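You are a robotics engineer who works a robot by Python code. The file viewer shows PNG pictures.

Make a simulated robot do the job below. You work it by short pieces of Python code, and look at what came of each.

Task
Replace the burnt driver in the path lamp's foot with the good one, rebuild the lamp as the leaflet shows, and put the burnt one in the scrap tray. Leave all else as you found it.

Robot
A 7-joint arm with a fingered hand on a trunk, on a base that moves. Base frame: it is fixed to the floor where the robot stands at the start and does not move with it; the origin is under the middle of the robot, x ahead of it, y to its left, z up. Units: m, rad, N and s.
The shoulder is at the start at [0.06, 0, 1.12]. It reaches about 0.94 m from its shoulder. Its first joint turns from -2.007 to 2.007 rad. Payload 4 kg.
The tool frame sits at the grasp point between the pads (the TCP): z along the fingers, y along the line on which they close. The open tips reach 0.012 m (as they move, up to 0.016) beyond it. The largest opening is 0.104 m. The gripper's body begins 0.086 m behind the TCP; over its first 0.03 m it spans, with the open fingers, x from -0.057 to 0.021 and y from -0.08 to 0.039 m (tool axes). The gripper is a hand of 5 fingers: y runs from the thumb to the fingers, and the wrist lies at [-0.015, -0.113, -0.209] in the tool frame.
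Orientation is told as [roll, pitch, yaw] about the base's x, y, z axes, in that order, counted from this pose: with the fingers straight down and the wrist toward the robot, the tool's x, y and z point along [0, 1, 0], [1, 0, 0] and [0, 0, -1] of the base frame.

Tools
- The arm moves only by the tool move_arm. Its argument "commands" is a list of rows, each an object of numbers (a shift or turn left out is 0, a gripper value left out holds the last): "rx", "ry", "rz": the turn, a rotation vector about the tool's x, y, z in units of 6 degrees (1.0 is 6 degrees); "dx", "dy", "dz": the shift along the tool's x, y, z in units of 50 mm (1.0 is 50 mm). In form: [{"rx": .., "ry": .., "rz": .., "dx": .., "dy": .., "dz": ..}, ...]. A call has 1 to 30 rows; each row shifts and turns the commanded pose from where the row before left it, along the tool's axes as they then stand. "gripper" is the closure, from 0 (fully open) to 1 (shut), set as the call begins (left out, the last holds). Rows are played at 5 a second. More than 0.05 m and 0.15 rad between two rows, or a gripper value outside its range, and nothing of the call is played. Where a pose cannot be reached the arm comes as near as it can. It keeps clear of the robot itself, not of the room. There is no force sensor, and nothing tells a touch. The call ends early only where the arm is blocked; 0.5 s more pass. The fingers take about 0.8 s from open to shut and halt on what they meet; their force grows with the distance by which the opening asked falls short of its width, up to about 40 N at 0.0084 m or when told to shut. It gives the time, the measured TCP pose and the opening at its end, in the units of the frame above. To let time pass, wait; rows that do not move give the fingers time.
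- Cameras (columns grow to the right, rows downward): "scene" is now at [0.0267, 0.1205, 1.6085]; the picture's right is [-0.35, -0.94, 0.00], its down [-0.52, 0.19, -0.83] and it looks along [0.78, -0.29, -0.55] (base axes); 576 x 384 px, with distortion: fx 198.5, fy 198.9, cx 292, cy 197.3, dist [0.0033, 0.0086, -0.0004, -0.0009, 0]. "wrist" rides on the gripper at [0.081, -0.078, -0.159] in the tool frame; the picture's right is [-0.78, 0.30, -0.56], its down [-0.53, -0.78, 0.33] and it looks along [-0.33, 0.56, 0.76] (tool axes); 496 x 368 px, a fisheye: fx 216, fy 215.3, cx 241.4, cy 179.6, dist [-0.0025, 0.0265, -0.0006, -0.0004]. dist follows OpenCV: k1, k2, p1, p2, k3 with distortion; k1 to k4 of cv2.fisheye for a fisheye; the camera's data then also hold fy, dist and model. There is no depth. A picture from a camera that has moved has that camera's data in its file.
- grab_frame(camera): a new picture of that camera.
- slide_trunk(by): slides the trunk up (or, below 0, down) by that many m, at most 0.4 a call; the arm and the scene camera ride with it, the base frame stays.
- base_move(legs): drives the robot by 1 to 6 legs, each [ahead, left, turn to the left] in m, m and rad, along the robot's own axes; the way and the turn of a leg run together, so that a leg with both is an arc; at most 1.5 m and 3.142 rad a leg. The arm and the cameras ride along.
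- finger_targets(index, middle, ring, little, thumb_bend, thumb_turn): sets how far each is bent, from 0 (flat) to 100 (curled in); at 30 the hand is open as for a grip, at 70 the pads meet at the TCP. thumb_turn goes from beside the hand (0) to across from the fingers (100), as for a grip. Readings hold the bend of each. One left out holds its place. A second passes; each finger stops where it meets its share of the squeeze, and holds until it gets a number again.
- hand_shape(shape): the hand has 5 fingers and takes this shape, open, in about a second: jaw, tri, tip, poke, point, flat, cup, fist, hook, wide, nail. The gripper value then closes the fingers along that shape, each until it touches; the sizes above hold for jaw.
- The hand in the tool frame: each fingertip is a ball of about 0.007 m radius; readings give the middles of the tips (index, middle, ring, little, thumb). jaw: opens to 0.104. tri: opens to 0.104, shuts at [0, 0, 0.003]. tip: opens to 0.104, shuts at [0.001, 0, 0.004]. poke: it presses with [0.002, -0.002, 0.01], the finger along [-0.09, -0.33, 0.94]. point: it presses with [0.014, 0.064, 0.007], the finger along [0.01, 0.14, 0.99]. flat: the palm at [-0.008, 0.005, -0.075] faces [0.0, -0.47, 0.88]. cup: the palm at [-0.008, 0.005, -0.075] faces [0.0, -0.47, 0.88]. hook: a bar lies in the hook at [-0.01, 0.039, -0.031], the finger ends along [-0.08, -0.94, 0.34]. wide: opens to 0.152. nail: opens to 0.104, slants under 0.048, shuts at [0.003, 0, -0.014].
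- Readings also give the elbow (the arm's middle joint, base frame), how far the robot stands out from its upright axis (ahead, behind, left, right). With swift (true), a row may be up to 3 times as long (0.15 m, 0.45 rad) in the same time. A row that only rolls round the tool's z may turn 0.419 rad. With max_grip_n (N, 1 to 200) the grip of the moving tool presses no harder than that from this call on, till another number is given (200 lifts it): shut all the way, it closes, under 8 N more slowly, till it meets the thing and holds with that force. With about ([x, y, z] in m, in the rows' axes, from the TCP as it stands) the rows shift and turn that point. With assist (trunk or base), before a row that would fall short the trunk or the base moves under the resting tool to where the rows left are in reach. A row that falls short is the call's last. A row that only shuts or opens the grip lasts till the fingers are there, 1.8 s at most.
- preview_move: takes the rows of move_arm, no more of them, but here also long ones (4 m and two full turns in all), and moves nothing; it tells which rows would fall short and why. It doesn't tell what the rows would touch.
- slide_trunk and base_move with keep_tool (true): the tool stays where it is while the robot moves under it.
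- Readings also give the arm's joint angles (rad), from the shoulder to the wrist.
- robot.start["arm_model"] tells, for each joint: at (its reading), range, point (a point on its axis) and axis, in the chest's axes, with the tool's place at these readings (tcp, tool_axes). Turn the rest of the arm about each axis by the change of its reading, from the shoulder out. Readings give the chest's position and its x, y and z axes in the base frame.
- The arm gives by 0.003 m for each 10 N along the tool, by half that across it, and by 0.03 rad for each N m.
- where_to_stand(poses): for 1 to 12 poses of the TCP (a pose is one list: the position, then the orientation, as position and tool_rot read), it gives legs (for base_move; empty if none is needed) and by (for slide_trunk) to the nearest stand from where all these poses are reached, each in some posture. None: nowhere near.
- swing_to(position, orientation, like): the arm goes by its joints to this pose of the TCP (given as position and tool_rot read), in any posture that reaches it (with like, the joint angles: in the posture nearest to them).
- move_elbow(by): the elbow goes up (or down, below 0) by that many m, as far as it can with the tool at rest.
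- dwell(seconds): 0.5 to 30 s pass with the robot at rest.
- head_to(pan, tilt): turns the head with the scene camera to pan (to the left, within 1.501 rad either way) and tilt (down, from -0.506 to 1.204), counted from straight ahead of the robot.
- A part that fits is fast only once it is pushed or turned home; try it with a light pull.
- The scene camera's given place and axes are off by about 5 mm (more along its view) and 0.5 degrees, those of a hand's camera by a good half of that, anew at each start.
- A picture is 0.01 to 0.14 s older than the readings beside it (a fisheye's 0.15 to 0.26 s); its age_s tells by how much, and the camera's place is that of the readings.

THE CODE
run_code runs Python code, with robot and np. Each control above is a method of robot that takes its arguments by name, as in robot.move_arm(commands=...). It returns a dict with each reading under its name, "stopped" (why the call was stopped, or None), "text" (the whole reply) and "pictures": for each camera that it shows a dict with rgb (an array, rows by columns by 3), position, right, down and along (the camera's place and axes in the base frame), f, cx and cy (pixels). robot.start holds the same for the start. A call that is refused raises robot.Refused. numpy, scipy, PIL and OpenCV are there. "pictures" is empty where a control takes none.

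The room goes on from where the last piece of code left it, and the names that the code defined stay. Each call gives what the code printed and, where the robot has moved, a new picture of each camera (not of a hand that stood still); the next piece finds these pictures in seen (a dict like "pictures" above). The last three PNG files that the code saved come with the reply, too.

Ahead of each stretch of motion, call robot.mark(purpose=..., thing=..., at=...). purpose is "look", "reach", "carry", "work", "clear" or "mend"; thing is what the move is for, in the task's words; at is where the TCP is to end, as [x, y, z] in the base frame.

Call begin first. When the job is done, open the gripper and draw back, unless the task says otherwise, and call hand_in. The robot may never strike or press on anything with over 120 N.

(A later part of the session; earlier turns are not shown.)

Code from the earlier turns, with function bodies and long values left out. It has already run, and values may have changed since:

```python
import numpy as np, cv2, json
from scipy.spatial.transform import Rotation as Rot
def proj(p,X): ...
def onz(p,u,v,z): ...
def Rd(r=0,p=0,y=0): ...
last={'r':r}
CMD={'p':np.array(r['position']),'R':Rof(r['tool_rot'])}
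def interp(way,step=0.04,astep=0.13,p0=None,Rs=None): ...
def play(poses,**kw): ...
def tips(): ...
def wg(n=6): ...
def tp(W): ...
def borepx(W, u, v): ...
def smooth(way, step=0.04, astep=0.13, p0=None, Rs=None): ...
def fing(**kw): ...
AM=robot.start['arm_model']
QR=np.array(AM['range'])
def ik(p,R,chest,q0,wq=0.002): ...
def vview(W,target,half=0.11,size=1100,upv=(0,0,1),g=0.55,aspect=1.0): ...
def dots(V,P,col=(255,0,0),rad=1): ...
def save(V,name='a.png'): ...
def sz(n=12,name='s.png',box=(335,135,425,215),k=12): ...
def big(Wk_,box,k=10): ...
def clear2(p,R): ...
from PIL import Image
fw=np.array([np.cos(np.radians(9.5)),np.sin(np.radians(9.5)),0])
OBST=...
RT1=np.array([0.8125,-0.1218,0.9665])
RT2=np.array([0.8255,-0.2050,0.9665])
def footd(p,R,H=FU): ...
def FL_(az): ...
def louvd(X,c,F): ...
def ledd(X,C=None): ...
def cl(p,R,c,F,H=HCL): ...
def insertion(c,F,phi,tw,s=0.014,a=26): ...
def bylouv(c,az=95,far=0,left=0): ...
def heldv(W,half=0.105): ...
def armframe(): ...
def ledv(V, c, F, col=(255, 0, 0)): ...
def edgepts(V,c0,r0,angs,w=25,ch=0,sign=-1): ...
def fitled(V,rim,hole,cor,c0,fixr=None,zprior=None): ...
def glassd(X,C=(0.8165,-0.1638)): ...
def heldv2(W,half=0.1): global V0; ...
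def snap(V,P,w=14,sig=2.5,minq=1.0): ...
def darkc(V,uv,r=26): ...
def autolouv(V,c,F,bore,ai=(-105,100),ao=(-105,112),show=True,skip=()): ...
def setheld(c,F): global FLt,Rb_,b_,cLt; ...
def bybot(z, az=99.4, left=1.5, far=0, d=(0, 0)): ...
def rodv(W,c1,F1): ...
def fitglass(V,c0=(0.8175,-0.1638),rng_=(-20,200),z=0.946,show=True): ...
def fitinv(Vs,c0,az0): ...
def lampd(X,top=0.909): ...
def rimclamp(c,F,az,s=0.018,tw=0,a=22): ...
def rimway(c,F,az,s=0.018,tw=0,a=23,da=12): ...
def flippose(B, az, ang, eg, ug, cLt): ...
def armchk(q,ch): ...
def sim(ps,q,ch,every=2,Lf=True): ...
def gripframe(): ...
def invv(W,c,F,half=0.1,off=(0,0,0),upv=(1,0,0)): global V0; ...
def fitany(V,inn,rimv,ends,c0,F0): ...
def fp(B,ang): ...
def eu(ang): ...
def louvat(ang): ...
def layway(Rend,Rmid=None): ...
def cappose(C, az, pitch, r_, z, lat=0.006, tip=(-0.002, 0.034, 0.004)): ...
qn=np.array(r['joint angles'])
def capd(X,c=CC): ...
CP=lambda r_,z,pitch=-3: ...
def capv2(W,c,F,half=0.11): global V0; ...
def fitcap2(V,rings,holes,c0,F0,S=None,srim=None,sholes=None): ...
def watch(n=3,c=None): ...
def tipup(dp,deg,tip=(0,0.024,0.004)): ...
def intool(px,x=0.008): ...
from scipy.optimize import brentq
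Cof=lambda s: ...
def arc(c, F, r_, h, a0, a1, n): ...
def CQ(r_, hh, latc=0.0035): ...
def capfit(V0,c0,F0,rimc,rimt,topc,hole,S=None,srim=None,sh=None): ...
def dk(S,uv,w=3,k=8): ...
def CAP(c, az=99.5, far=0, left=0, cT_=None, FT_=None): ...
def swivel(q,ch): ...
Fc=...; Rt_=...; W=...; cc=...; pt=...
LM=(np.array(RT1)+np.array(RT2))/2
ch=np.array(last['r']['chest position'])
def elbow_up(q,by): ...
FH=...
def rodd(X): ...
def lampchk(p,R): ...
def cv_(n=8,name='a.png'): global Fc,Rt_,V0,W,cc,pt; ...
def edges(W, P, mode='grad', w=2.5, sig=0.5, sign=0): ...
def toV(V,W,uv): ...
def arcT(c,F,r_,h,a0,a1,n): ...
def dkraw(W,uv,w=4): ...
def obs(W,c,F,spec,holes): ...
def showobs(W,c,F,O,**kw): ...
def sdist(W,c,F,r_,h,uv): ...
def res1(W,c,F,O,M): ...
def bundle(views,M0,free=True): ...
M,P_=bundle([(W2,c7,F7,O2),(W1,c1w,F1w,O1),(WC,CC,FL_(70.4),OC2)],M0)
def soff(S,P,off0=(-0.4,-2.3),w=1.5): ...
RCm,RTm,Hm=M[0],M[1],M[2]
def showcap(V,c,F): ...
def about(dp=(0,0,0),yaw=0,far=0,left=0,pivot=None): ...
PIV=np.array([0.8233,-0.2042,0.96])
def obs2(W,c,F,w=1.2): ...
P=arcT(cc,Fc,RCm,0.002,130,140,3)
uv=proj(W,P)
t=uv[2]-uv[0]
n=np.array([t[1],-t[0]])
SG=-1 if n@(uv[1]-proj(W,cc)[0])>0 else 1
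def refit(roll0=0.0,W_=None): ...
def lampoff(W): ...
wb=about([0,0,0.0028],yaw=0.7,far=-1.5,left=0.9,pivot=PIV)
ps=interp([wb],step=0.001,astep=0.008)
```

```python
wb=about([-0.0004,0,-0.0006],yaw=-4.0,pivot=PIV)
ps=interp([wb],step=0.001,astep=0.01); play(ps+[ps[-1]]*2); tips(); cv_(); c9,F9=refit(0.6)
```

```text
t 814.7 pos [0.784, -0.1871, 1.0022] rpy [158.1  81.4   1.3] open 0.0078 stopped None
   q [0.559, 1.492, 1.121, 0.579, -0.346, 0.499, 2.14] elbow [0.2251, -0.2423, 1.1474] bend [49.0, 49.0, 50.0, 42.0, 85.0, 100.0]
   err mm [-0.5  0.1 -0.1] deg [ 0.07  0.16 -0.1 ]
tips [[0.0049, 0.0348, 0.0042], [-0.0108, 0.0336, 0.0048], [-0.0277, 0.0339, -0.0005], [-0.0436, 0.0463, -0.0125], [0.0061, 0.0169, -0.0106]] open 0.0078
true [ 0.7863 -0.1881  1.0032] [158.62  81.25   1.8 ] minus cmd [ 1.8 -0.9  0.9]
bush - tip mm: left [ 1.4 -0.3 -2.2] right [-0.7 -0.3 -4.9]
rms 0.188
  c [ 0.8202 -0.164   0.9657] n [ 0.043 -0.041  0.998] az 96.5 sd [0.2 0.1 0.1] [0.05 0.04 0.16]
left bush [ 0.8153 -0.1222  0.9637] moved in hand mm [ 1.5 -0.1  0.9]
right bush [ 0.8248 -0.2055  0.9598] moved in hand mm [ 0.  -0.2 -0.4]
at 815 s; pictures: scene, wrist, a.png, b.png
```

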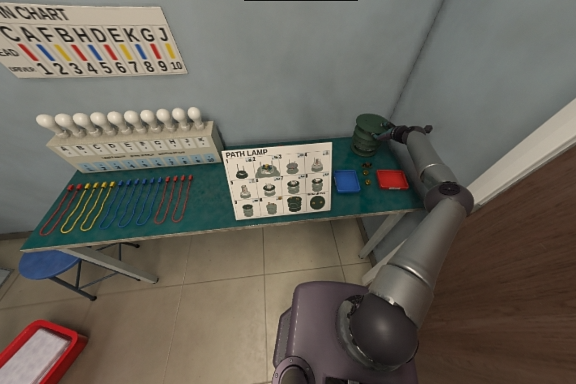

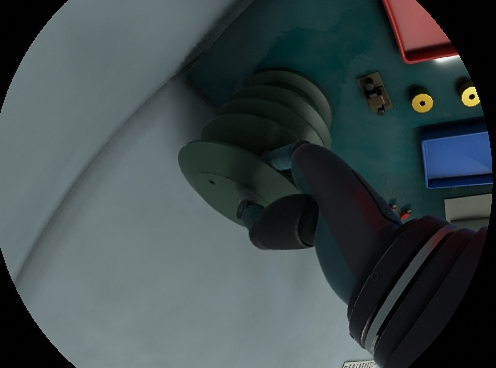

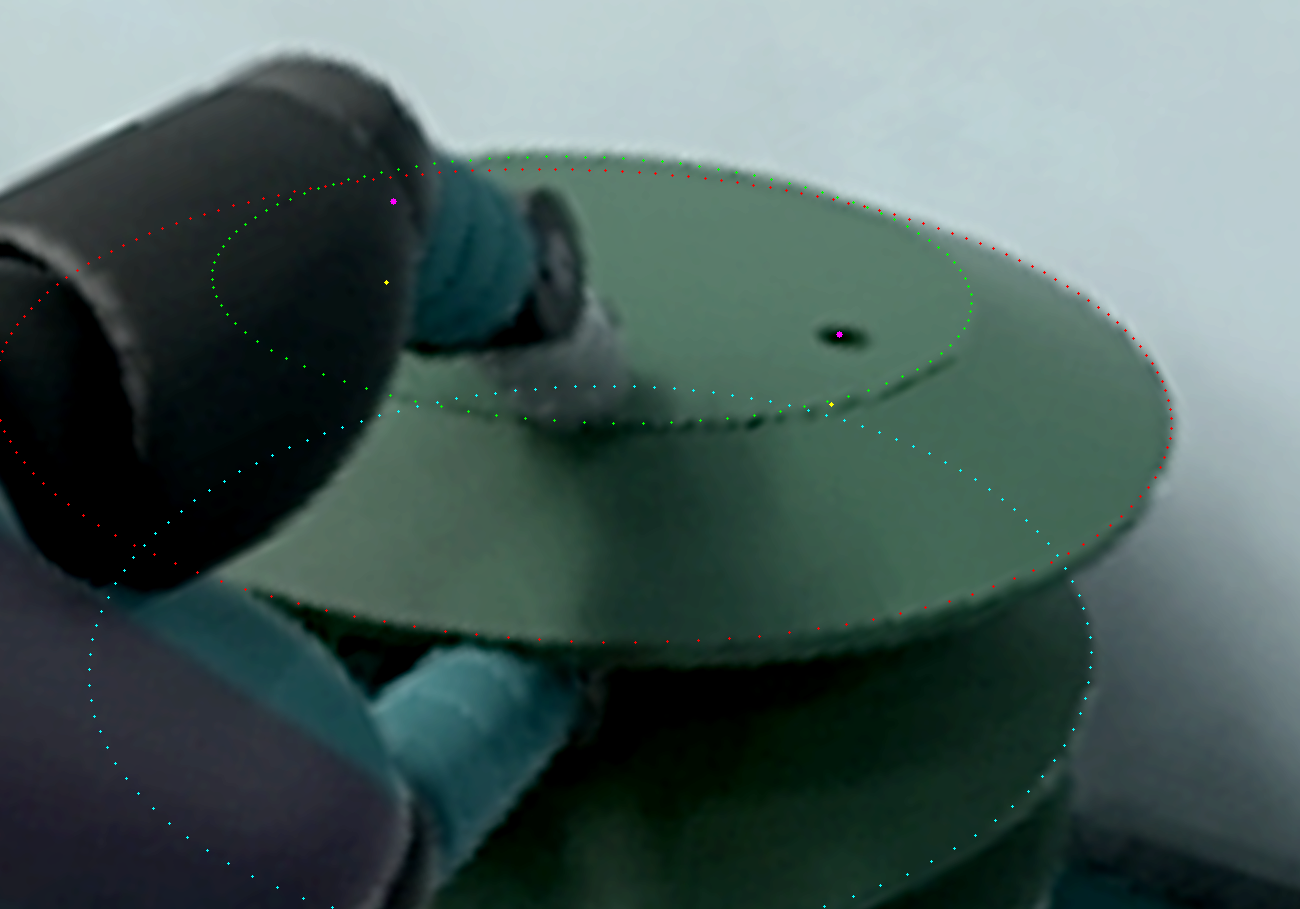

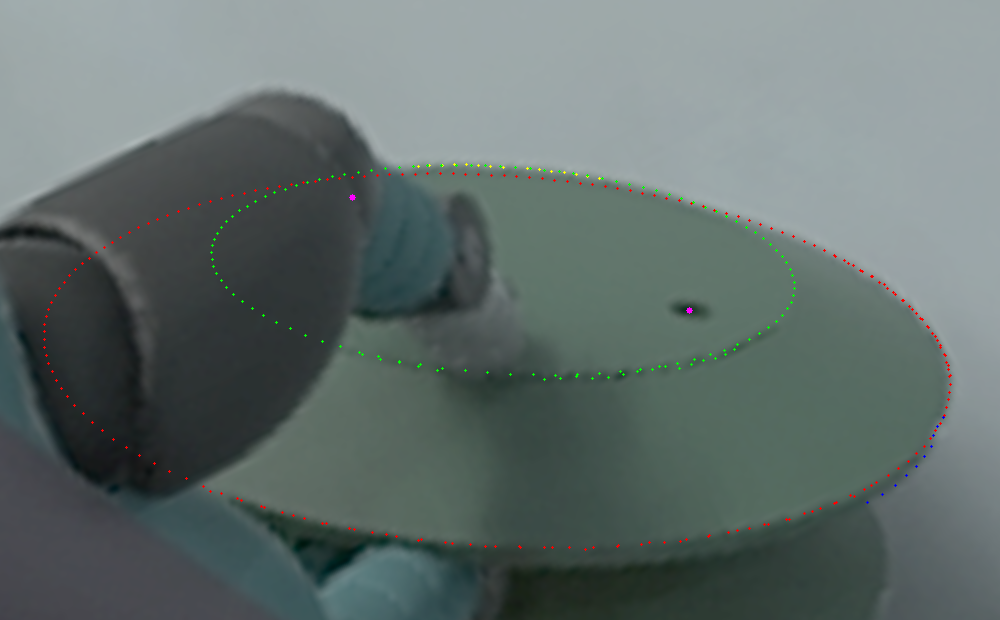

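```python
cT,FT=Rt_.T@(c9-pt),Rt_.T@F9
wa=about([0,0,-0.0022]); wb=about([0,0,-0.0022],yaw=2.6,pivot=PIV)
ps=interp([wa,wb],step=0.0011,astep=0.008); play(ps+[ps[-1]]*2); tips(); cv_(); c9,F9=refit(0.6)
```

```text
t 817.0 pos [0.7841, -0.187, 0.9983] rpy [158.1  81.4   3.8] open 0.0078 stopped None
   q [0.55, 1.518, 1.157, 0.517, -0.332, 0.572, 2.065] elbow [0.2256, -0.2424, 1.138] bend [49.0, 49.0, 50.0, 42.0, 85.0, 100.0]
   err mm [ 0.3  2.  -1.8] deg [ 0.05  0.22 -0.12]
tips [[0.0049, 0.0348, 0.0042], [-0.0108, 0.0336, 0.0048], [-0.0277, 0.0339, -0.0005], [-0.0436, 0.0463, -0.0125], [0.0062, 0.0182, -0.0111]] open 0.0078
true [ 0.7844 -0.1895  1.002 ] [158.23  81.29   3.9 ] minus cmd [ 0.6 -0.5  1.9]
bush - tip mm: left [-1.9 -0.7 -2.6] right [-1.9 -0.3 -6.4]
rms 0.152
  c [ 0.8174 -0.165   0.9648] n [ 0.038 -0.032  0.998] az 98.1 sd [0.3 0.1 0.1] [0.05 0.05 0.15]
left bush [ 0.8114 -0.1234  0.9624] moved in hand mm [ 0.9 -0.9  0.1]
right bush [ 0.8232 -0.2064  0.9593] moved in hand mm [-0.4 -1.1  0.7]
at 817 s; pictures: scene, wrist, a.png, b.png
```

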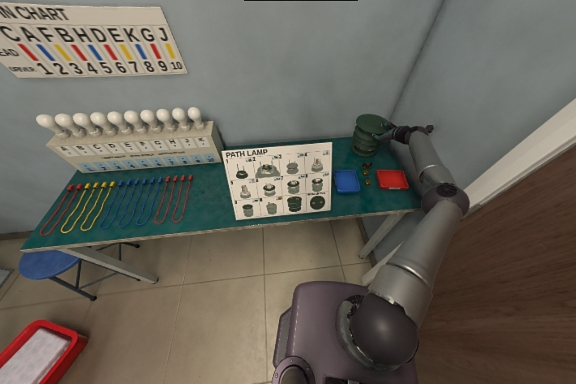

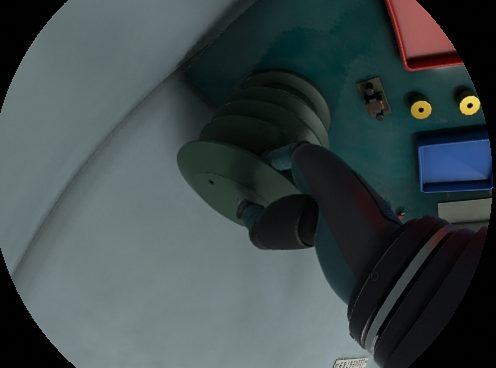

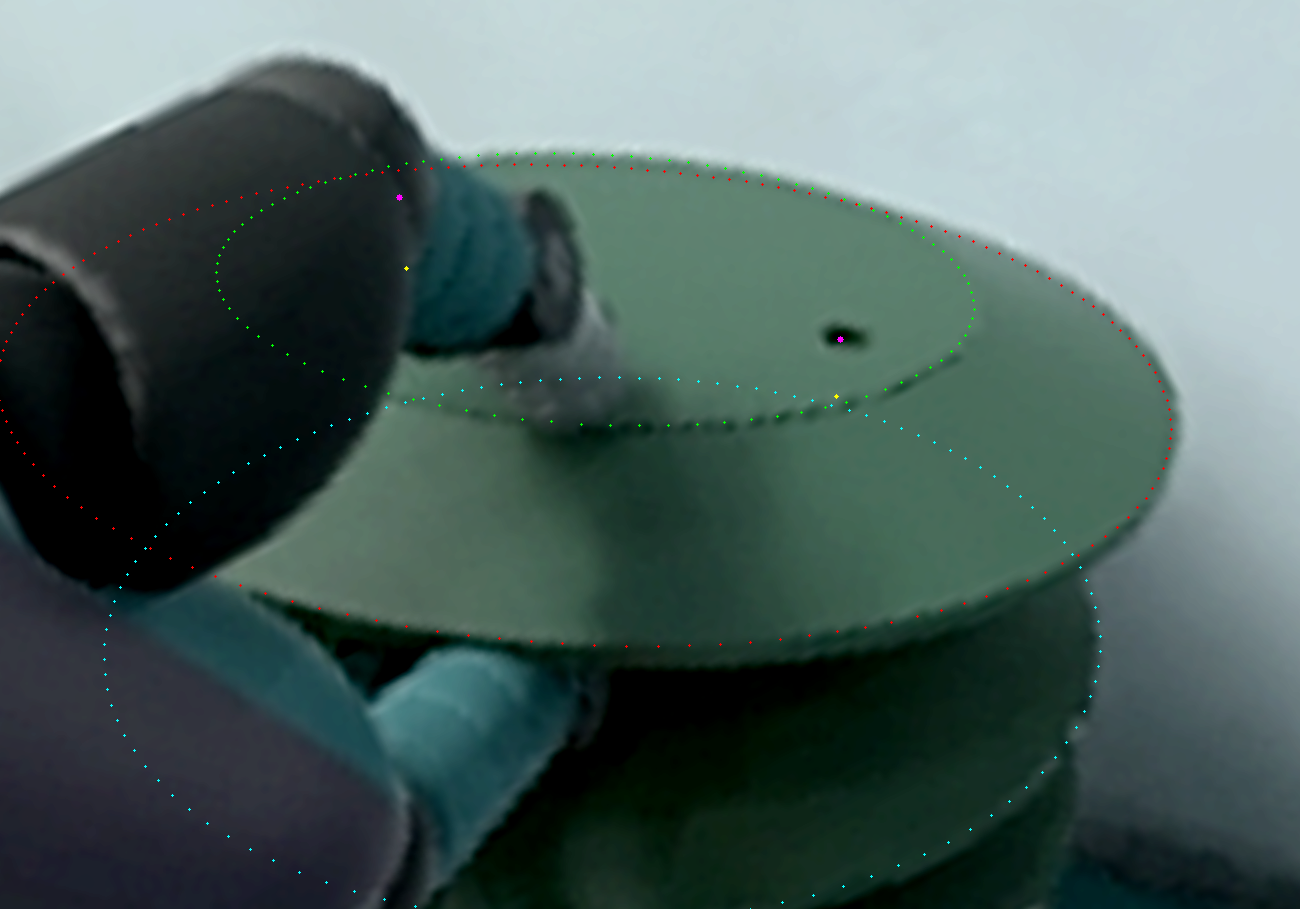

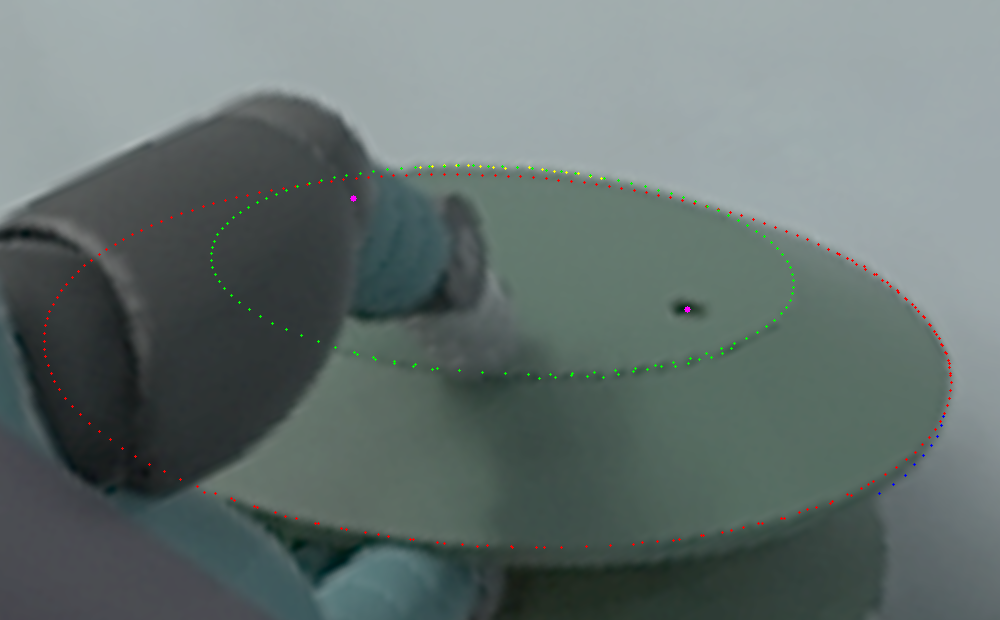

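```python
pip=CMD['p']+CMD['R']@np.array([-0.011,0.051,-0.027])
p_,R_=about([0.0002,-0.0008,-0.0022],yaw=-0.7,far=2.0)
pip2=p_+R_@np.array([-0.011,0.051,-0.027]); p_[2]+=(pip[2]-0.0022)-pip2[2]
FH[10:15,1]-=0.003
print(((p_+R_@cT)-(CMD['p']+CMD['R']@cT)).round(4),lampchk(CMD['p'],CMD['R']),lampchk(p_,R_))
ps=interp([(p_,R_)],step=0.0015,astep=0.012); play(ps+[ps[-1]]*2); tips(); cv_(); c9,F9=refit(0.0)
```

```text
[ 0.0002 -0.0008 -0.0042] (np.float64(0.0004), 17, np.float64(0.0066), np.float64(0.0236)) (np.float64(-0.0005), 17, np.float64(0.0052), np.float64(0.0233))
t 818.7 pos [0.7863, -0.1879, 0.9982] rpy [157.3  83.3   2.5] open 0.0078 stopped None
   q [0.529, 1.511, 1.126, 0.49, -0.34, 0.595, 2.112] elbow [0.2299, -0.2344, 1.1433] bend [49.0, 49.0, 50.0, 42.0, 85.0, 100.0]
   err mm [1.3 1.3 1.1] deg [ 0.18  0.07 -0.  ]
tips [[0.0049, 0.0348, 0.0042], [-0.0108, 0.0336, 0.0048], [-0.0277, 0.0339, -0.0005], [-0.0436, 0.0463, -0.0125], [0.0062, 0.0182, -0.0111]] open 0.0078
true [ 0.7876 -0.1897  0.9971] [158.51  83.2    3.59] minus cmd [ 2.6 -0.6 -0.1]
bush - tip mm: left [ 0.6 -1.2 -8.5] right [ -0.2  -1.  -12.6]
rms 0.152
  c [ 0.8196 -0.165   0.9586] n [ 0.078 -0.04   0.996] az 98.0 sd [0.2 0.1 0.1] [0.05 0.05 0.16]
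left bush [ 0.8135 -0.1233  0.9568] moved in hand mm [ 0.5 -0.4  0.3]
right bush [ 0.8252 -0.2063  0.9524] moved in hand mm [ 0.  -0.4  0.1]
at 819 s; pictures: scene, wrist, a.png, b.png
```

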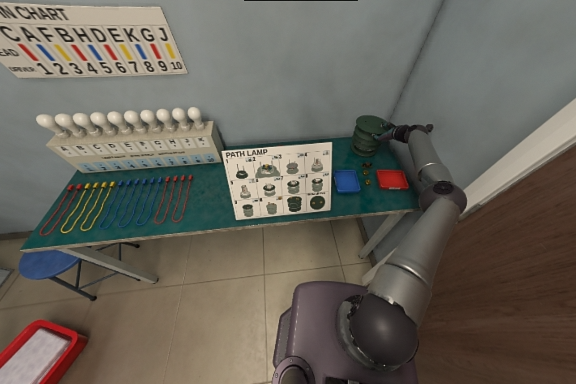

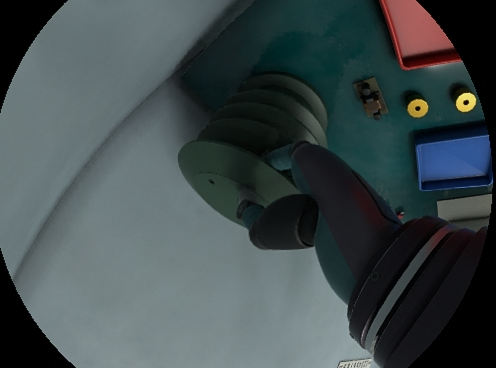

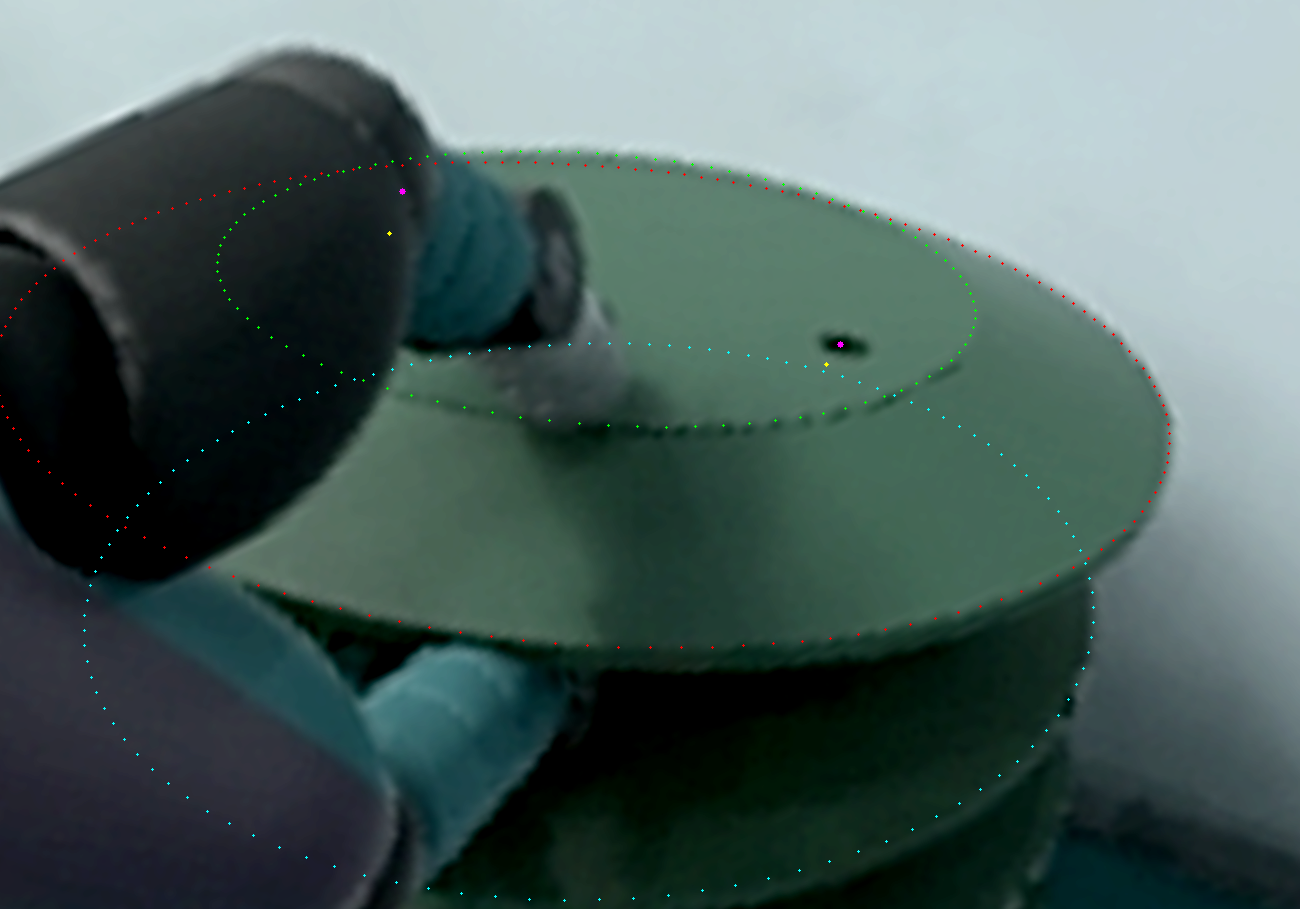

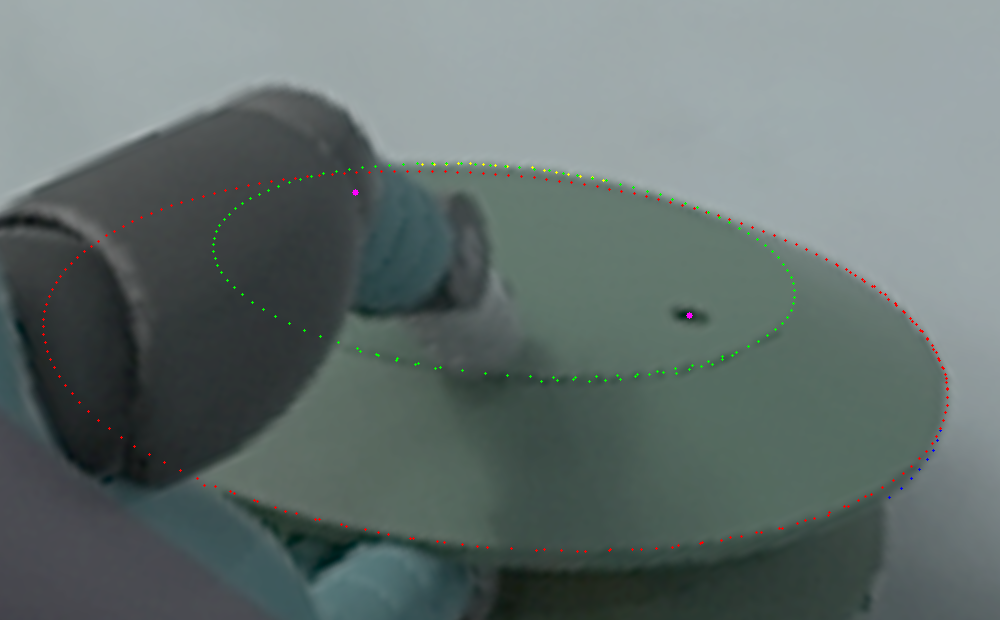

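```python
AX=np.array([0.8175,-0.1638,0])     # lamp axis in command coordinates
FH[15:20,1]=FH[0:5,1]+0.010
FH2=np.vstack([np.linspace(FH[5*k+j],FH[5*k+j+1],5) for k in range(4) for j in range(4)])
def lampd2(X):
    r_=np.linalg.norm(X[:,:2]-AX[:2],axis=1); P=np.c_[r_,X[:,2]]
    prof=np.vstack([np.linspace([0.0,0.946],[0.029,0.946],8),np.linspace([0.029,0.946],[0.029,0.937],5),np.linspace([0.029,0.937],[0.048,0.937],10),np.linspace([0.048,0.937],[0.0805,0.921],30),np.linspace([0.0805,0.921],[0.0805,0.85],30)])
    d=np.linalg.norm(P[:,None]-prof[None],axis=2).min(1); top=np.interp(r_,[0,0.029,0.0291,0.048,0.0805,0.0806],[0.946,0.946,0.937,0.937,0.921,0.0]); return np.where(X[:,2]<top,-d,d)
cprof=np.vstack([np.linspace([0,0.0105],[0.054,0.0105],30),np.linspace([0.054,0.0105],[0.0845,-0.001],30),[[0.0857,-0.001]]])
def capz(X,rad):
    r_=np.linalg.norm(X[:,:2]-AX[:2],axis=1); dr=r_[:,None]-cprof[None,:,0]; ok=np.abs(dr)<rad[:,None]
    need=np.where(ok,X[:,2][:,None]+np.sqrt(np.maximum(rad[:,None]**2-dr**2,0))-cprof[None,:,1],0); return need.max(),int(need.max(1).argmax())
Rn_=CMD['R'].copy(); mt=np.array([-0.0108,0.0336,0.0048]); M0_=CMD['p']+Rn_@mt
hN=Rn_[:,2]*[1,1,0]; hN/=np.linalg.norm(hN); lN=np.cross([0,0,1],hN); print('tip',M0_.round(4),'long',((AX-M0_)*[1,1,0])@hN,'lat',((AX-M0_)*[1,1,0])@lN,'az',np.degrees(np.arctan2(hN[1],hN[0])),'pitch',np.degrees(np.arcsin(Rn_[2,2])),'roll',np.degrees(np.arcsin(Rn_[2,0])))
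def OUT(d,z,dp=0,dr=0,dy=0):
    # middle tip d back from where it is, at height z; hand nose-down by dp, right-down by dr, turned by dy
    R=Rot.from_rotvec([0,0,np.radians(dy)]).as_matrix()@Rot.from_rotvec(np.radians(dp)*lN).as_matrix()@Rot.from_rotvec(np.radians(dr)*hN).as_matrix()@Rn_
    m=M0_-d*hN; m[2]=z; return m-R@mt,R
def ev(p,R):
    X=p+FH2[:,:3]@R.T; d=lampd2(X)-FH2[:,3]; cz,i=capz(X,FH2[:,3]); return round(float(d.min()),4),int(d.argmin()),round(float(cz),4),i
print(ev(CMD['p'],Rn_))
for d in (0,0.005,0.01,0.015,0.02,0.025,0.03,0.035,0.04,0.045,0.05,0.055,0.06,0.065):
    row=[]
    for dp in (0,5,10,15,20,25):
        z=brentq(lambda z:ev(*OUT(d,z,dp,2))[0]-0.0015,0.90,0.99) if ev(*OUT(d,0.90,dp,2))[0]<0.0015 else 0.90
        row.append('%.4f/%.4f'%(z,ev(*OUT(d,z,dp,2))[2]))
    print(d,row)
```

```text
tip [ 0.7887 -0.1773  0.9638] long 0.0317889676530206 lat -0.00016300112562245481 az 25.353906420920808 pitch 6.2154208561062845 roll 2.7867643977035703
(-0.0021, 69, 0.9615, 36)
0 ['0.9666/0.9643', '0.9615/0.9639', '0.9586/0.9659', '0.9563/0.9689', '0.9548/0.9727', '0.9546/0.9787']
0.005 ['0.9640/0.9597', '0.9591/0.9589', '0.9564/0.9605', '0.9546/0.9632', '0.9534/0.9668', '0.9522/0.9712']
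0.01 ['0.9607/0.9559', '0.9565/0.9548', '0.9543/0.9564', '0.9529/0.9590', '0.9515/0.9618', '0.9500/0.9646']
0.015 ['0.9576/0.9529', '0.9542/0.9509', '0.9518/0.9519', '0.9504/0.9540', '0.9490/0.9561', '0.9476/0.9586']
0.02 ['0.9551/0.9516', '0.9517/0.9485', '0.9493/0.9473', '0.9480/0.9489', '0.9466/0.9506', '0.9452/0.9524']
0.025 ['0.9527/0.9509', '0.9490/0.9476', '0.9469/0.9459', '0.9455/0.9465', '0.9441/0.9474', '0.9427/0.9483']
0.03 ['0.9494/0.9495', '0.9462/0.9466', '0.9444/0.9452', '0.9430/0.9445', '0.9417/0.9450', '0.9403/0.9455']
0.035 ['0.9461/0.9480', '0.9435/0.9458', '0.9420/0.9446', '0.9406/0.9436', '0.9392/0.9429', '0.9378/0.9428']
0.04 ['0.9429/0.9466', '0.9408/0.9449', '0.9395/0.9440', '0.9381/0.9430', '0.9367/0.9421', '0.9353/0.9415']
0.045 ['0.9395/0.9451', '0.9379/0.9438', '0.9361/0.9424', '0.9348/0.9415', '0.9337/0.9407', '0.9328/0.9403']
0.05 ['0.9336/0.9403', '0.9326/0.9394', '0.9316/0.9385', '0.9311/0.9381', '0.9306/0.9377', '0.9303/0.9377']
0.055 ['0.9274/0.9337', '0.9271/0.9334', '0.9270/0.9333', '0.9266/0.9330', '0.9265/0.9329', '0.9261/0.9326']
0.06 ['0.9000/0.9014', '0.9000/0.9010', '0.9000/0.9002', '0.9000/0.0000', '0.9000/0.0000', '0.9000/0.0000']
0.065 ['0.9000/0.0000', '0.9000/0.0000', '0.9000/0.0000', '0.9000/0.0000', '0.9000/0.0000', '0.9000/0.0000']
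at 819 s; pictures: none, as the robot has not moved
```

```python
def OUT2(d,z,dp,dr,orb):
    p,R=OUT(d,z,dp,dr); Q=Rot.from_euler('z',orb,degrees=True).as_matrix(); return AX+Q@(p-AX),Q@R
wayO=[OUT2(0.005,0.9597,3,1,0)+(0.004,),OUT2(0.015,0.9525,8,2,-1)+(0.005,),OUT2(0.03,0.9437,12,2.5,-3)+(0.006,),OUT2(0.044,0.9352,14,2.5,-5)+(0.006,),OUT2(0.056,0.9265,15,2.5,-7)+(0.006,),OUT2(0.068,0.9255,15,2.5,-9)+(0.008,),OUT2(0.095,0.94,15,2.5,-12)+(0.016,)]
psO=smooth(wayO,astep=0.04); q=np.array(last['r']['joint angles'])
for p,R in psO:
    q,e=ik(p,R,ch,q); print(ev(p,R),clear2(p,R)[1],armchk(q,ch)[0],swivel(q,ch)[0],q.round(2))
robot.mark(purpose='clear',thing='the cap',at=[float(v) for v in psO[-1][0]])
fing(index=49,middle=49,thumb_bend=56,thumb_turn=100)
cv_(); c9,F9=refit(0.0)
```

```text
Traceback (most recent call last):
  File "code427", line 6, in <module>
    q,e=ik(p,R,ch,q); print(ev(p,R),clear2(p,R)[1],armchk(q,ch)[0],swivel(q,ch)[0],q.round(2))
        ~~^^^^^^^^^^
  File "code63", line 15, in ik
    so=least_squares(f,np.clip(q0,QR[:,0]+0.03,QR[:,1]-0.03),bounds=(QR[:,0]+0.02,QR[:,1]-0.02))
  File "code63", line 14, in f
    a,B,_=fk(q,chest); return np.r_[(a-p)*10,Rot.from_matrix(B@R.T).as_rotvec(),wq*(q-q0)]
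          ~~^^^^^^^^^
  File "code63", line 8, in fk
    Ri=Rot.from_rotvec(AX[i]*(q[i]-Q0[i])).as_matrix()
       ~~~~~~~~~~~~~~~^^^^^^^^^^^^^^^^^^^^
ValueError: Expected `rot_vec` to have shape (3,) or (N, 3), got ()
at 819 s; pictures: none, as the robot has not moved
```

```python
LAX=AX.copy(); AX=np.array(AM['axis']); AX/=np.linalg.norm(AX,axis=1)[:,None]
def lampd2(X):
    r_=np.linalg.norm(X[:,:2]-LAX[:2],axis=1); P=np.c_[r_,X[:,2]]
    prof=np.vstack([np.linspace([0.0,0.946],[0.029,0.946],8),np.linspace([0.029,0.946],[0.029,0.937],5),np.linspace([0.029,0.937],[0.048,0.937],10),np.linspace([0.048,0.937],[0.0805,0.921],30),np.linspace([0.0805,0.921],[0.0805,0.85],30)])
    d=np.linalg.norm(P[:,None]-prof[None],axis=2).min(1); top=np.interp(r_,[0,0.029,0.0291,0.048,0.0805,0.0806],[0.946,0.946,0.937,0.937,0.921,0.0]); return np.where(X[:,2]<top,-d,d)
def capz(X,rad):
    r_=np.linalg.norm(X[:,:2]-LAX[:2],axis=1); dr=r_[:,None]-cprof[None,:,0]; ok=np.abs(dr)<rad[:,None]
    need=np.where(ok,X[:,2][:,None]+np.sqrt(np.maximum(rad[:,None]**2-dr**2,0))-cprof[None,:,1],0); return need.max(),int(need.max(1).argmax())
def OUT2(d,z,dp,dr,orb):
    p,R=OUT(d,z,dp,dr); Q=Rot.from_euler('z',orb,degrees=True).as_matrix(); return LAX+Q@(p-LAX),Q@R
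wayO=[OUT2(0.005,0.9597,3,1,0)+(0.004,),OUT2(0.015,0.9525,8,2,-1)+(0.005,),OUT2(0.03,0.9437,12,2.5,-3)+(0.006,),OUT2(0.044,0.9352,14,2.5,-5)+(0.006,),OUT2(0.056,0.9265,15,2.5,-7)+(0.006,),OUT2(0.068,0.9255,15,2.5,-9)+(0.008,),OUT2(0.095,0.94,15,2.5,-12)+(0.016,)]
psO=smooth(wayO,astep=0.04); q=np.array(last['r']['joint angles'])
for p,R in psO:
    q,e=ik(p,R,ch,q); print(ev(p,R),clear2(p,R)[1],armchk(q,ch)[0],swivel(q,ch),q.round(2))
```

```text
(-0.0005, 69, 0.9589, 14) 0.006 frame 0.113 wall 0.127 leaf 0.303 (63, [0.133, 0.12, 0.111, 0.108]) [ 0.51  1.51  1.1   0.45 -0.35  0.64  2.15]
(0.0011, 29, 0.9563, 13) 0.006 frame 0.116 wall 0.127 leaf 0.302 (61, [0.135, 0.121, 0.112, 0.109]) [ 0.5   1.49  1.07  0.44 -0.36  0.68  2.19]
(0.0015, 29, 0.9533, 33) 0.006 frame 0.117 wall 0.128 leaf 0.302 (59, [0.136, 0.122, 0.113, 0.11]) [ 0.49  1.48  1.03  0.44 -0.38  0.7   2.24]
(0.0015, 24, 0.9497, 32) 0.008 frame 0.118 wall 0.130 leaf 0.301 (57, [0.136, 0.122, 0.113, 0.11]) [ 0.49  1.47  1.01  0.45 -0.39  0.71  2.29]
(0.0013, 24, 0.9462, 47) 0.009 frame 0.117 wall 0.132 leaf 0.301 (55, [0.135, 0.12, 0.111, 0.107]) [ 0.5   1.45  0.98  0.49 -0.4   0.71  2.33]
(0.0014, 24, 0.9451, 40) 0.011 frame 0.116 wall 0.135 leaf 0.300 (54, [0.134, 0.119, 0.108, 0.105]) [ 0.51  1.43  0.95  0.53 -0.42  0.7   2.38]
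(0.0011, 24, 0.9439, 40) 0.013 frame 0.115 wall 0.138 leaf 0.300 (52, [0.133, 0.116, 0.105, 0.101]) [ 0.52  1.41  0.93  0.57 -0.42  0.69  2.42]
(0.0008, 24, 0.9428, 40) 0.016 frame 0.113 wall 0.141 leaf 0.299 (51, [0.132, 0.114, 0.102, 0.098]) [ 0.53  1.39  0.91  0.61 -0.43  0.66  2.45]
(0.001, 23, 0.9415, 40) 0.018 frame 0.112 wall 0.145 leaf 0.297 (49, [0.131, 0.112, 0.1, 0.095]) [ 0.54  1.37  0.89  0.66 -0.44  0.65  2.48]
(0.0006, 21, 0.9379, 40) 0.021 frame 0.112 wall 0.148 leaf 0.295 (48, [0.13, 0.11, 0.097, 0.093]) [ 0.55  1.36  0.87  0.7  -0.44  0.62  2.52]
(0.0008, 20, 0.9339, 20) 0.024 frame 0.111 wall 0.152 leaf 0.293 (47, [0.129, 0.108, 0.095, 0.091]) [ 0.56  1.34  0.85  0.74 -0.45  0.59  2.55]
(0.0055, 20, 0.9275, 20) 0.028 frame 0.110 wall 0.156 leaf 0.290 (45, [0.128, 0.106, 0.092, 0.088]) [ 0.57  1.32  0.83  0.79 -0.45  0.56  2.59]
(0.0134, 20, 0.0, 0) 0.032 frame 0.110 wall 0.162 leaf 0.286 (44, [0.127, 0.103, 0.089, 0.084]) [ 0.59  1.29  0.8   0.87 -0.45  0.51  2.63]
(0.0257, 20, 0.0, 0) 0.039 frame 0.111 wall 0.170 leaf 0.281 (41, [0.125, 0.101, 0.086, 0.081]) [ 0.61  1.23  0.77  0.96 -0.45  0.46  2.69]
(0.0435, 20, 0.0, 0) 0.046 frame 0.113 wall 0.178 leaf 0.279 (38, [0.124, 0.099, 0.084, 0.078]) [ 0.63  1.16  0.73  1.06 -0.45  0.41  2.75]
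at 819 s; pictures: none, as the robot has not moved
```

```python
robot.mark(purpose='clear',thing='the cap',at=[float(v) for v in psO[-1][0]])
fing(index=49,middle=49,thumb_bend=56,thumb_turn=100)
cv_()
```

```text
bend [49.0, 49.0, 50.0, 44.0, 54.0, 100.0] open 0.0475 
  tips [[0.0042, 0.0354, 0.0021], [-0.0107, 0.0337, 0.0044], [-0.0277, 0.0339, -0.0005], [-0.0428, 0.0425, -0.0138], [-0.0002, -0.028, 0.0033]] 
  span [0.0636 0.0626 0.0678 0.0841]
true [ 0.7863 -0.1908  0.9988] [158.95  83.08   4.04] minus cmd [ 1.3 -1.7  1.6]
bush - tip mm: left [-0.6 -2.3 -6.7] right [ -1.4  -2.  -10.9]
at 820 s; pictures: scene, wrist, a.png
```

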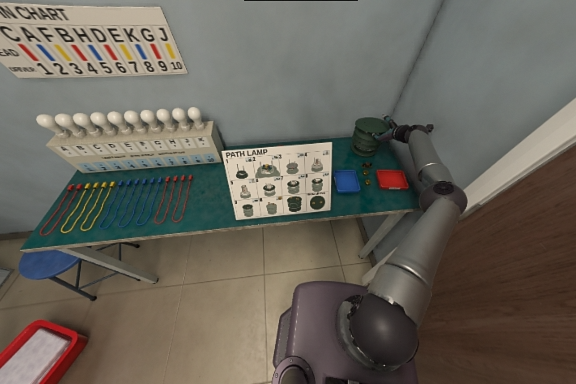

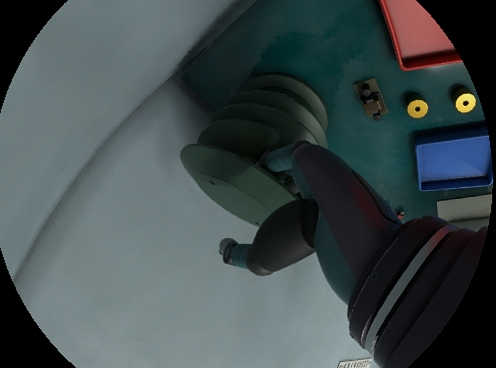

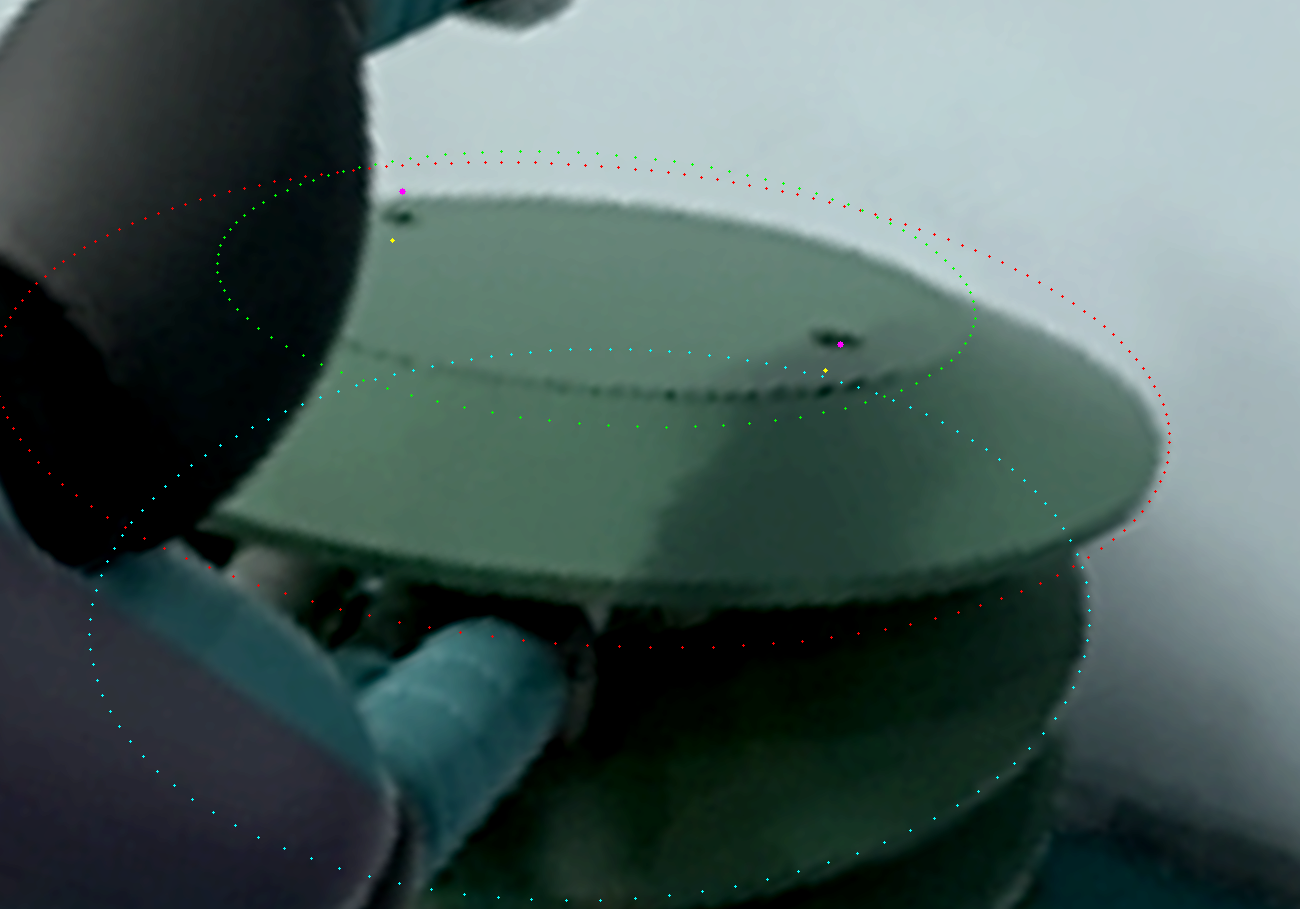

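```python
play(psO); tips(); print(armframe())
wg(2); W=wg(8); pt,Rt_=tp(W)
cS=np.array([LM[0],LM[1],0.941]); FS=FL_(99.1)
V=vview(W,cS+[0,0,-0.01],half=0.11,size=1300,g=0.55,aspect=0.7); V0=dict(V); V0['rgb']=V['rgb'].copy(); showcap(V,cS,FS); dots(V,[RT1,RT2],(255,255,0),2); save(V)
S=sz(12,'s.png',(340,100,410,170),13)
```

```text
t 823.7 pos [0.6969, -0.2015, 0.9745] rpy [   1.4   81.3 -165.4] open 0.0465 stopped None
   q [0.646, 1.164, 0.757, 1.065, -0.48, 0.412, 2.768] elbow [0.1848, -0.2531, 1.2576] bend [49.0, 49.0, 50.0, 47.0, 55.0, 100.0]
   err mm [0.  1.6 0.5] deg [ 0.16 -0.06  0.04]
tips [[0.0057, 0.0337, 0.0037], [-0.0119, 0.0345, 0.0039], [-0.0277, 0.0339, -0.0005], [-0.0431, 0.0398, -0.0118], [-0.0002, -0.028, 0.0033]] open 0.0465
(np.float64(0.11), np.float64(0.176))
true [ 0.6983 -0.2031  0.9747] [   1.28   81.35 -165.48] minus cmd [1.4 0.1 0.7]
at 824 s; pictures: scene, wrist, a.png, s.png
```

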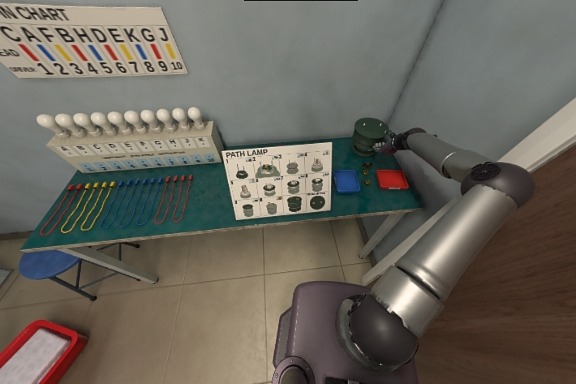

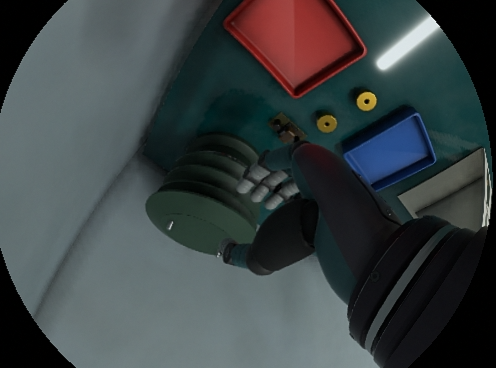

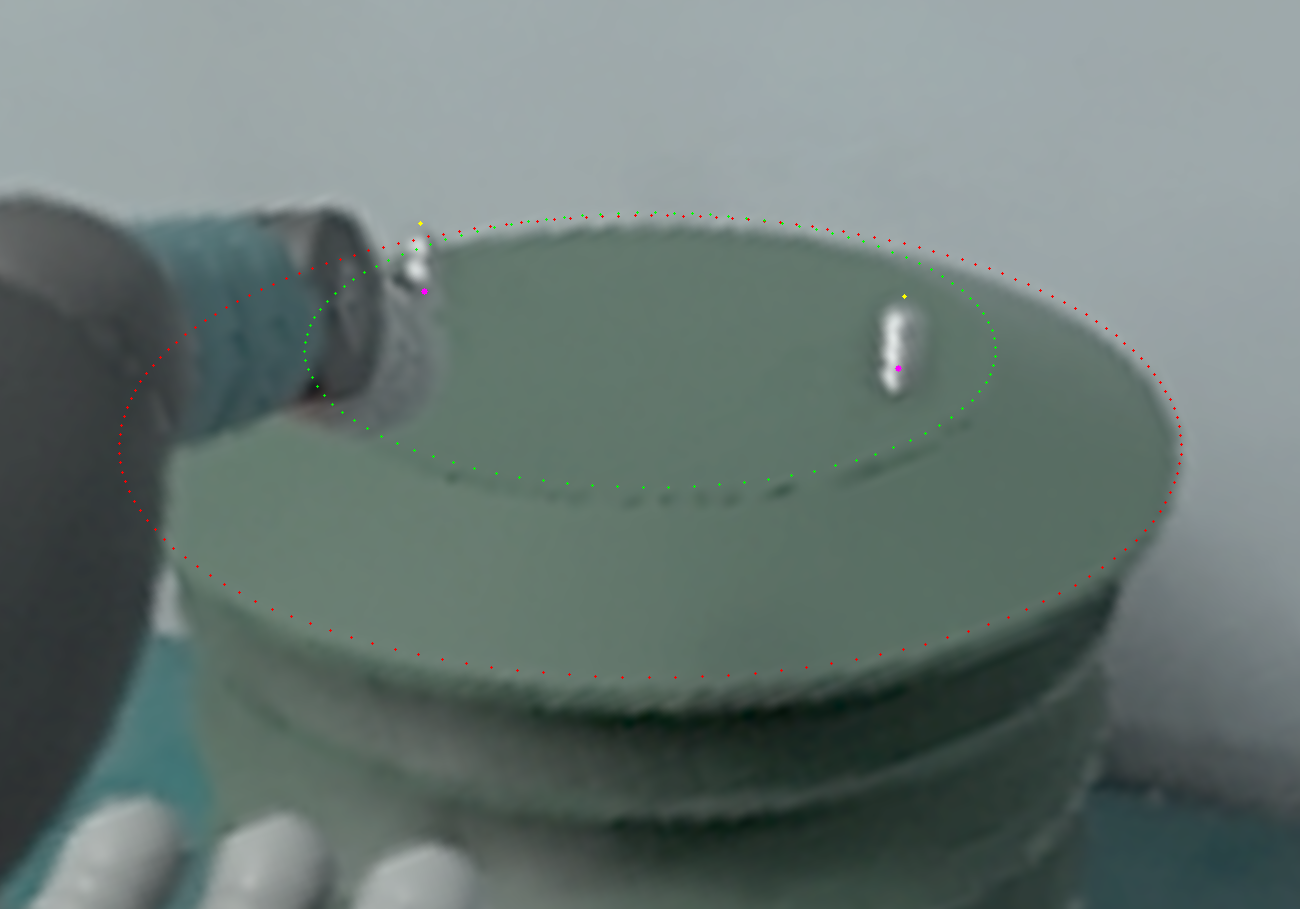

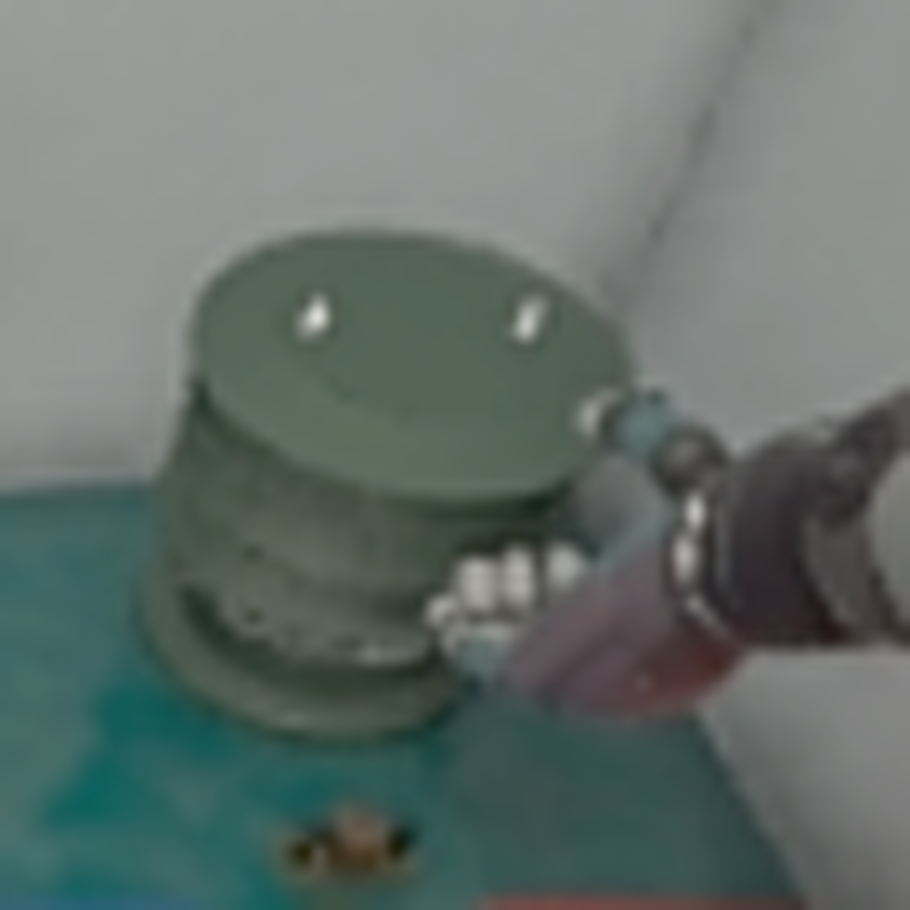

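```python
print(qn, QR.round(2)); 
print(list(OBST.keys()))
qa=np.array(last['r']['joint angles']); ch=np.array(last['r']['chest position']); print(ch)
chF=np.array([0.087,-0.0625,ch[2]])
for yaw in (-55,10,72):
    q,e=ik(np.array([0.810,-0.1236,0.968]),Rd(0,0,yaw),chF,qn); print('lamp',yaw,q.round(2),round(e,4),armchk(q,chF))
for yaw in (0,30,60):
    q,e=ik(np.array([0.615,-0.164,0.86]),Rd(0,0,yaw),ch,qn); print('nut',yaw,q.round(2),round(e,4),armchk(q,ch))
# nuts' places from the last wrist picture
for px in ((327,123),(366,101)):
    b=borepx(W,*px); print(b,onz(W,*b,0.813).round(4))
Image.fromarray(big(W,(255,80,395,160),9)).save('b.png')
```

```text
[ 0.363  1.288  0.813  0.288 -0.604  1.641 -0.649] [[-1.95  1.95]
 [-0.31  2.71]
 [-2.57  2.57]
 [ 0.03  2.65]
 [-2.86  2.86]
 [-2.01  2.01]
 [-3.    3.  ]]
['plate', 'rods', 'foot', 'back', 'right', 'leaf', 'glass', 'lamp', 'drv']
[-0.1296 -0.0612  1.119 ]
lamp -55 [ 0.11  0.92  0.27  1.14 -0.97  0.95  1.52] 0.0 ('frame 0.270 wall 0.307 leaf 0.211', array([ 0.423, -0.092,  1.332]))
lamp 10 [ 0.54  0.94  0.65  1.26 -0.55  0.48 -0.04] 0.0 ('frame 0.157 wall 0.200 leaf 0.275', array([ 0.388, -0.207,  1.327]))
lamp 72 [ 0.54  1.35  1.14  0.6  -0.47  1.34 -1.34] 0.0 ('frame 0.154 wall 0.102 leaf 0.298', array([ 0.44 , -0.238,  1.195]))
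nut 0 [ 0.4   1.11  0.37  1.16 -0.46  0.3   0.06] 0.0 ('frame 0.172 wall 0.230 leaf 0.220', array([ 0.218, -0.185,  1.275]))
nut 30 [ 0.67  1.37  0.95  0.96 -0.62  0.65 -0.65] 0.0 ('frame 0.097 wall 0.171 leaf 0.276', array([ 0.198, -0.274,  1.191]))
nut 60 [ 0.55  1.52  1.09  0.52 -0.49  1.15 -1.32] 0.0 ('frame 0.103 wall 0.125 leaf 0.306', array([ 0.229, -0.243,  1.135]))
(np.float64(326.69), np.float64(123.64)) [ 0.6219 -0.1594  0.813 ]
(np.float64(366.34), np.float64(101.06)) [ 0.5584 -0.1667  0.813 ]
at 824 s; pictures: b.png
```

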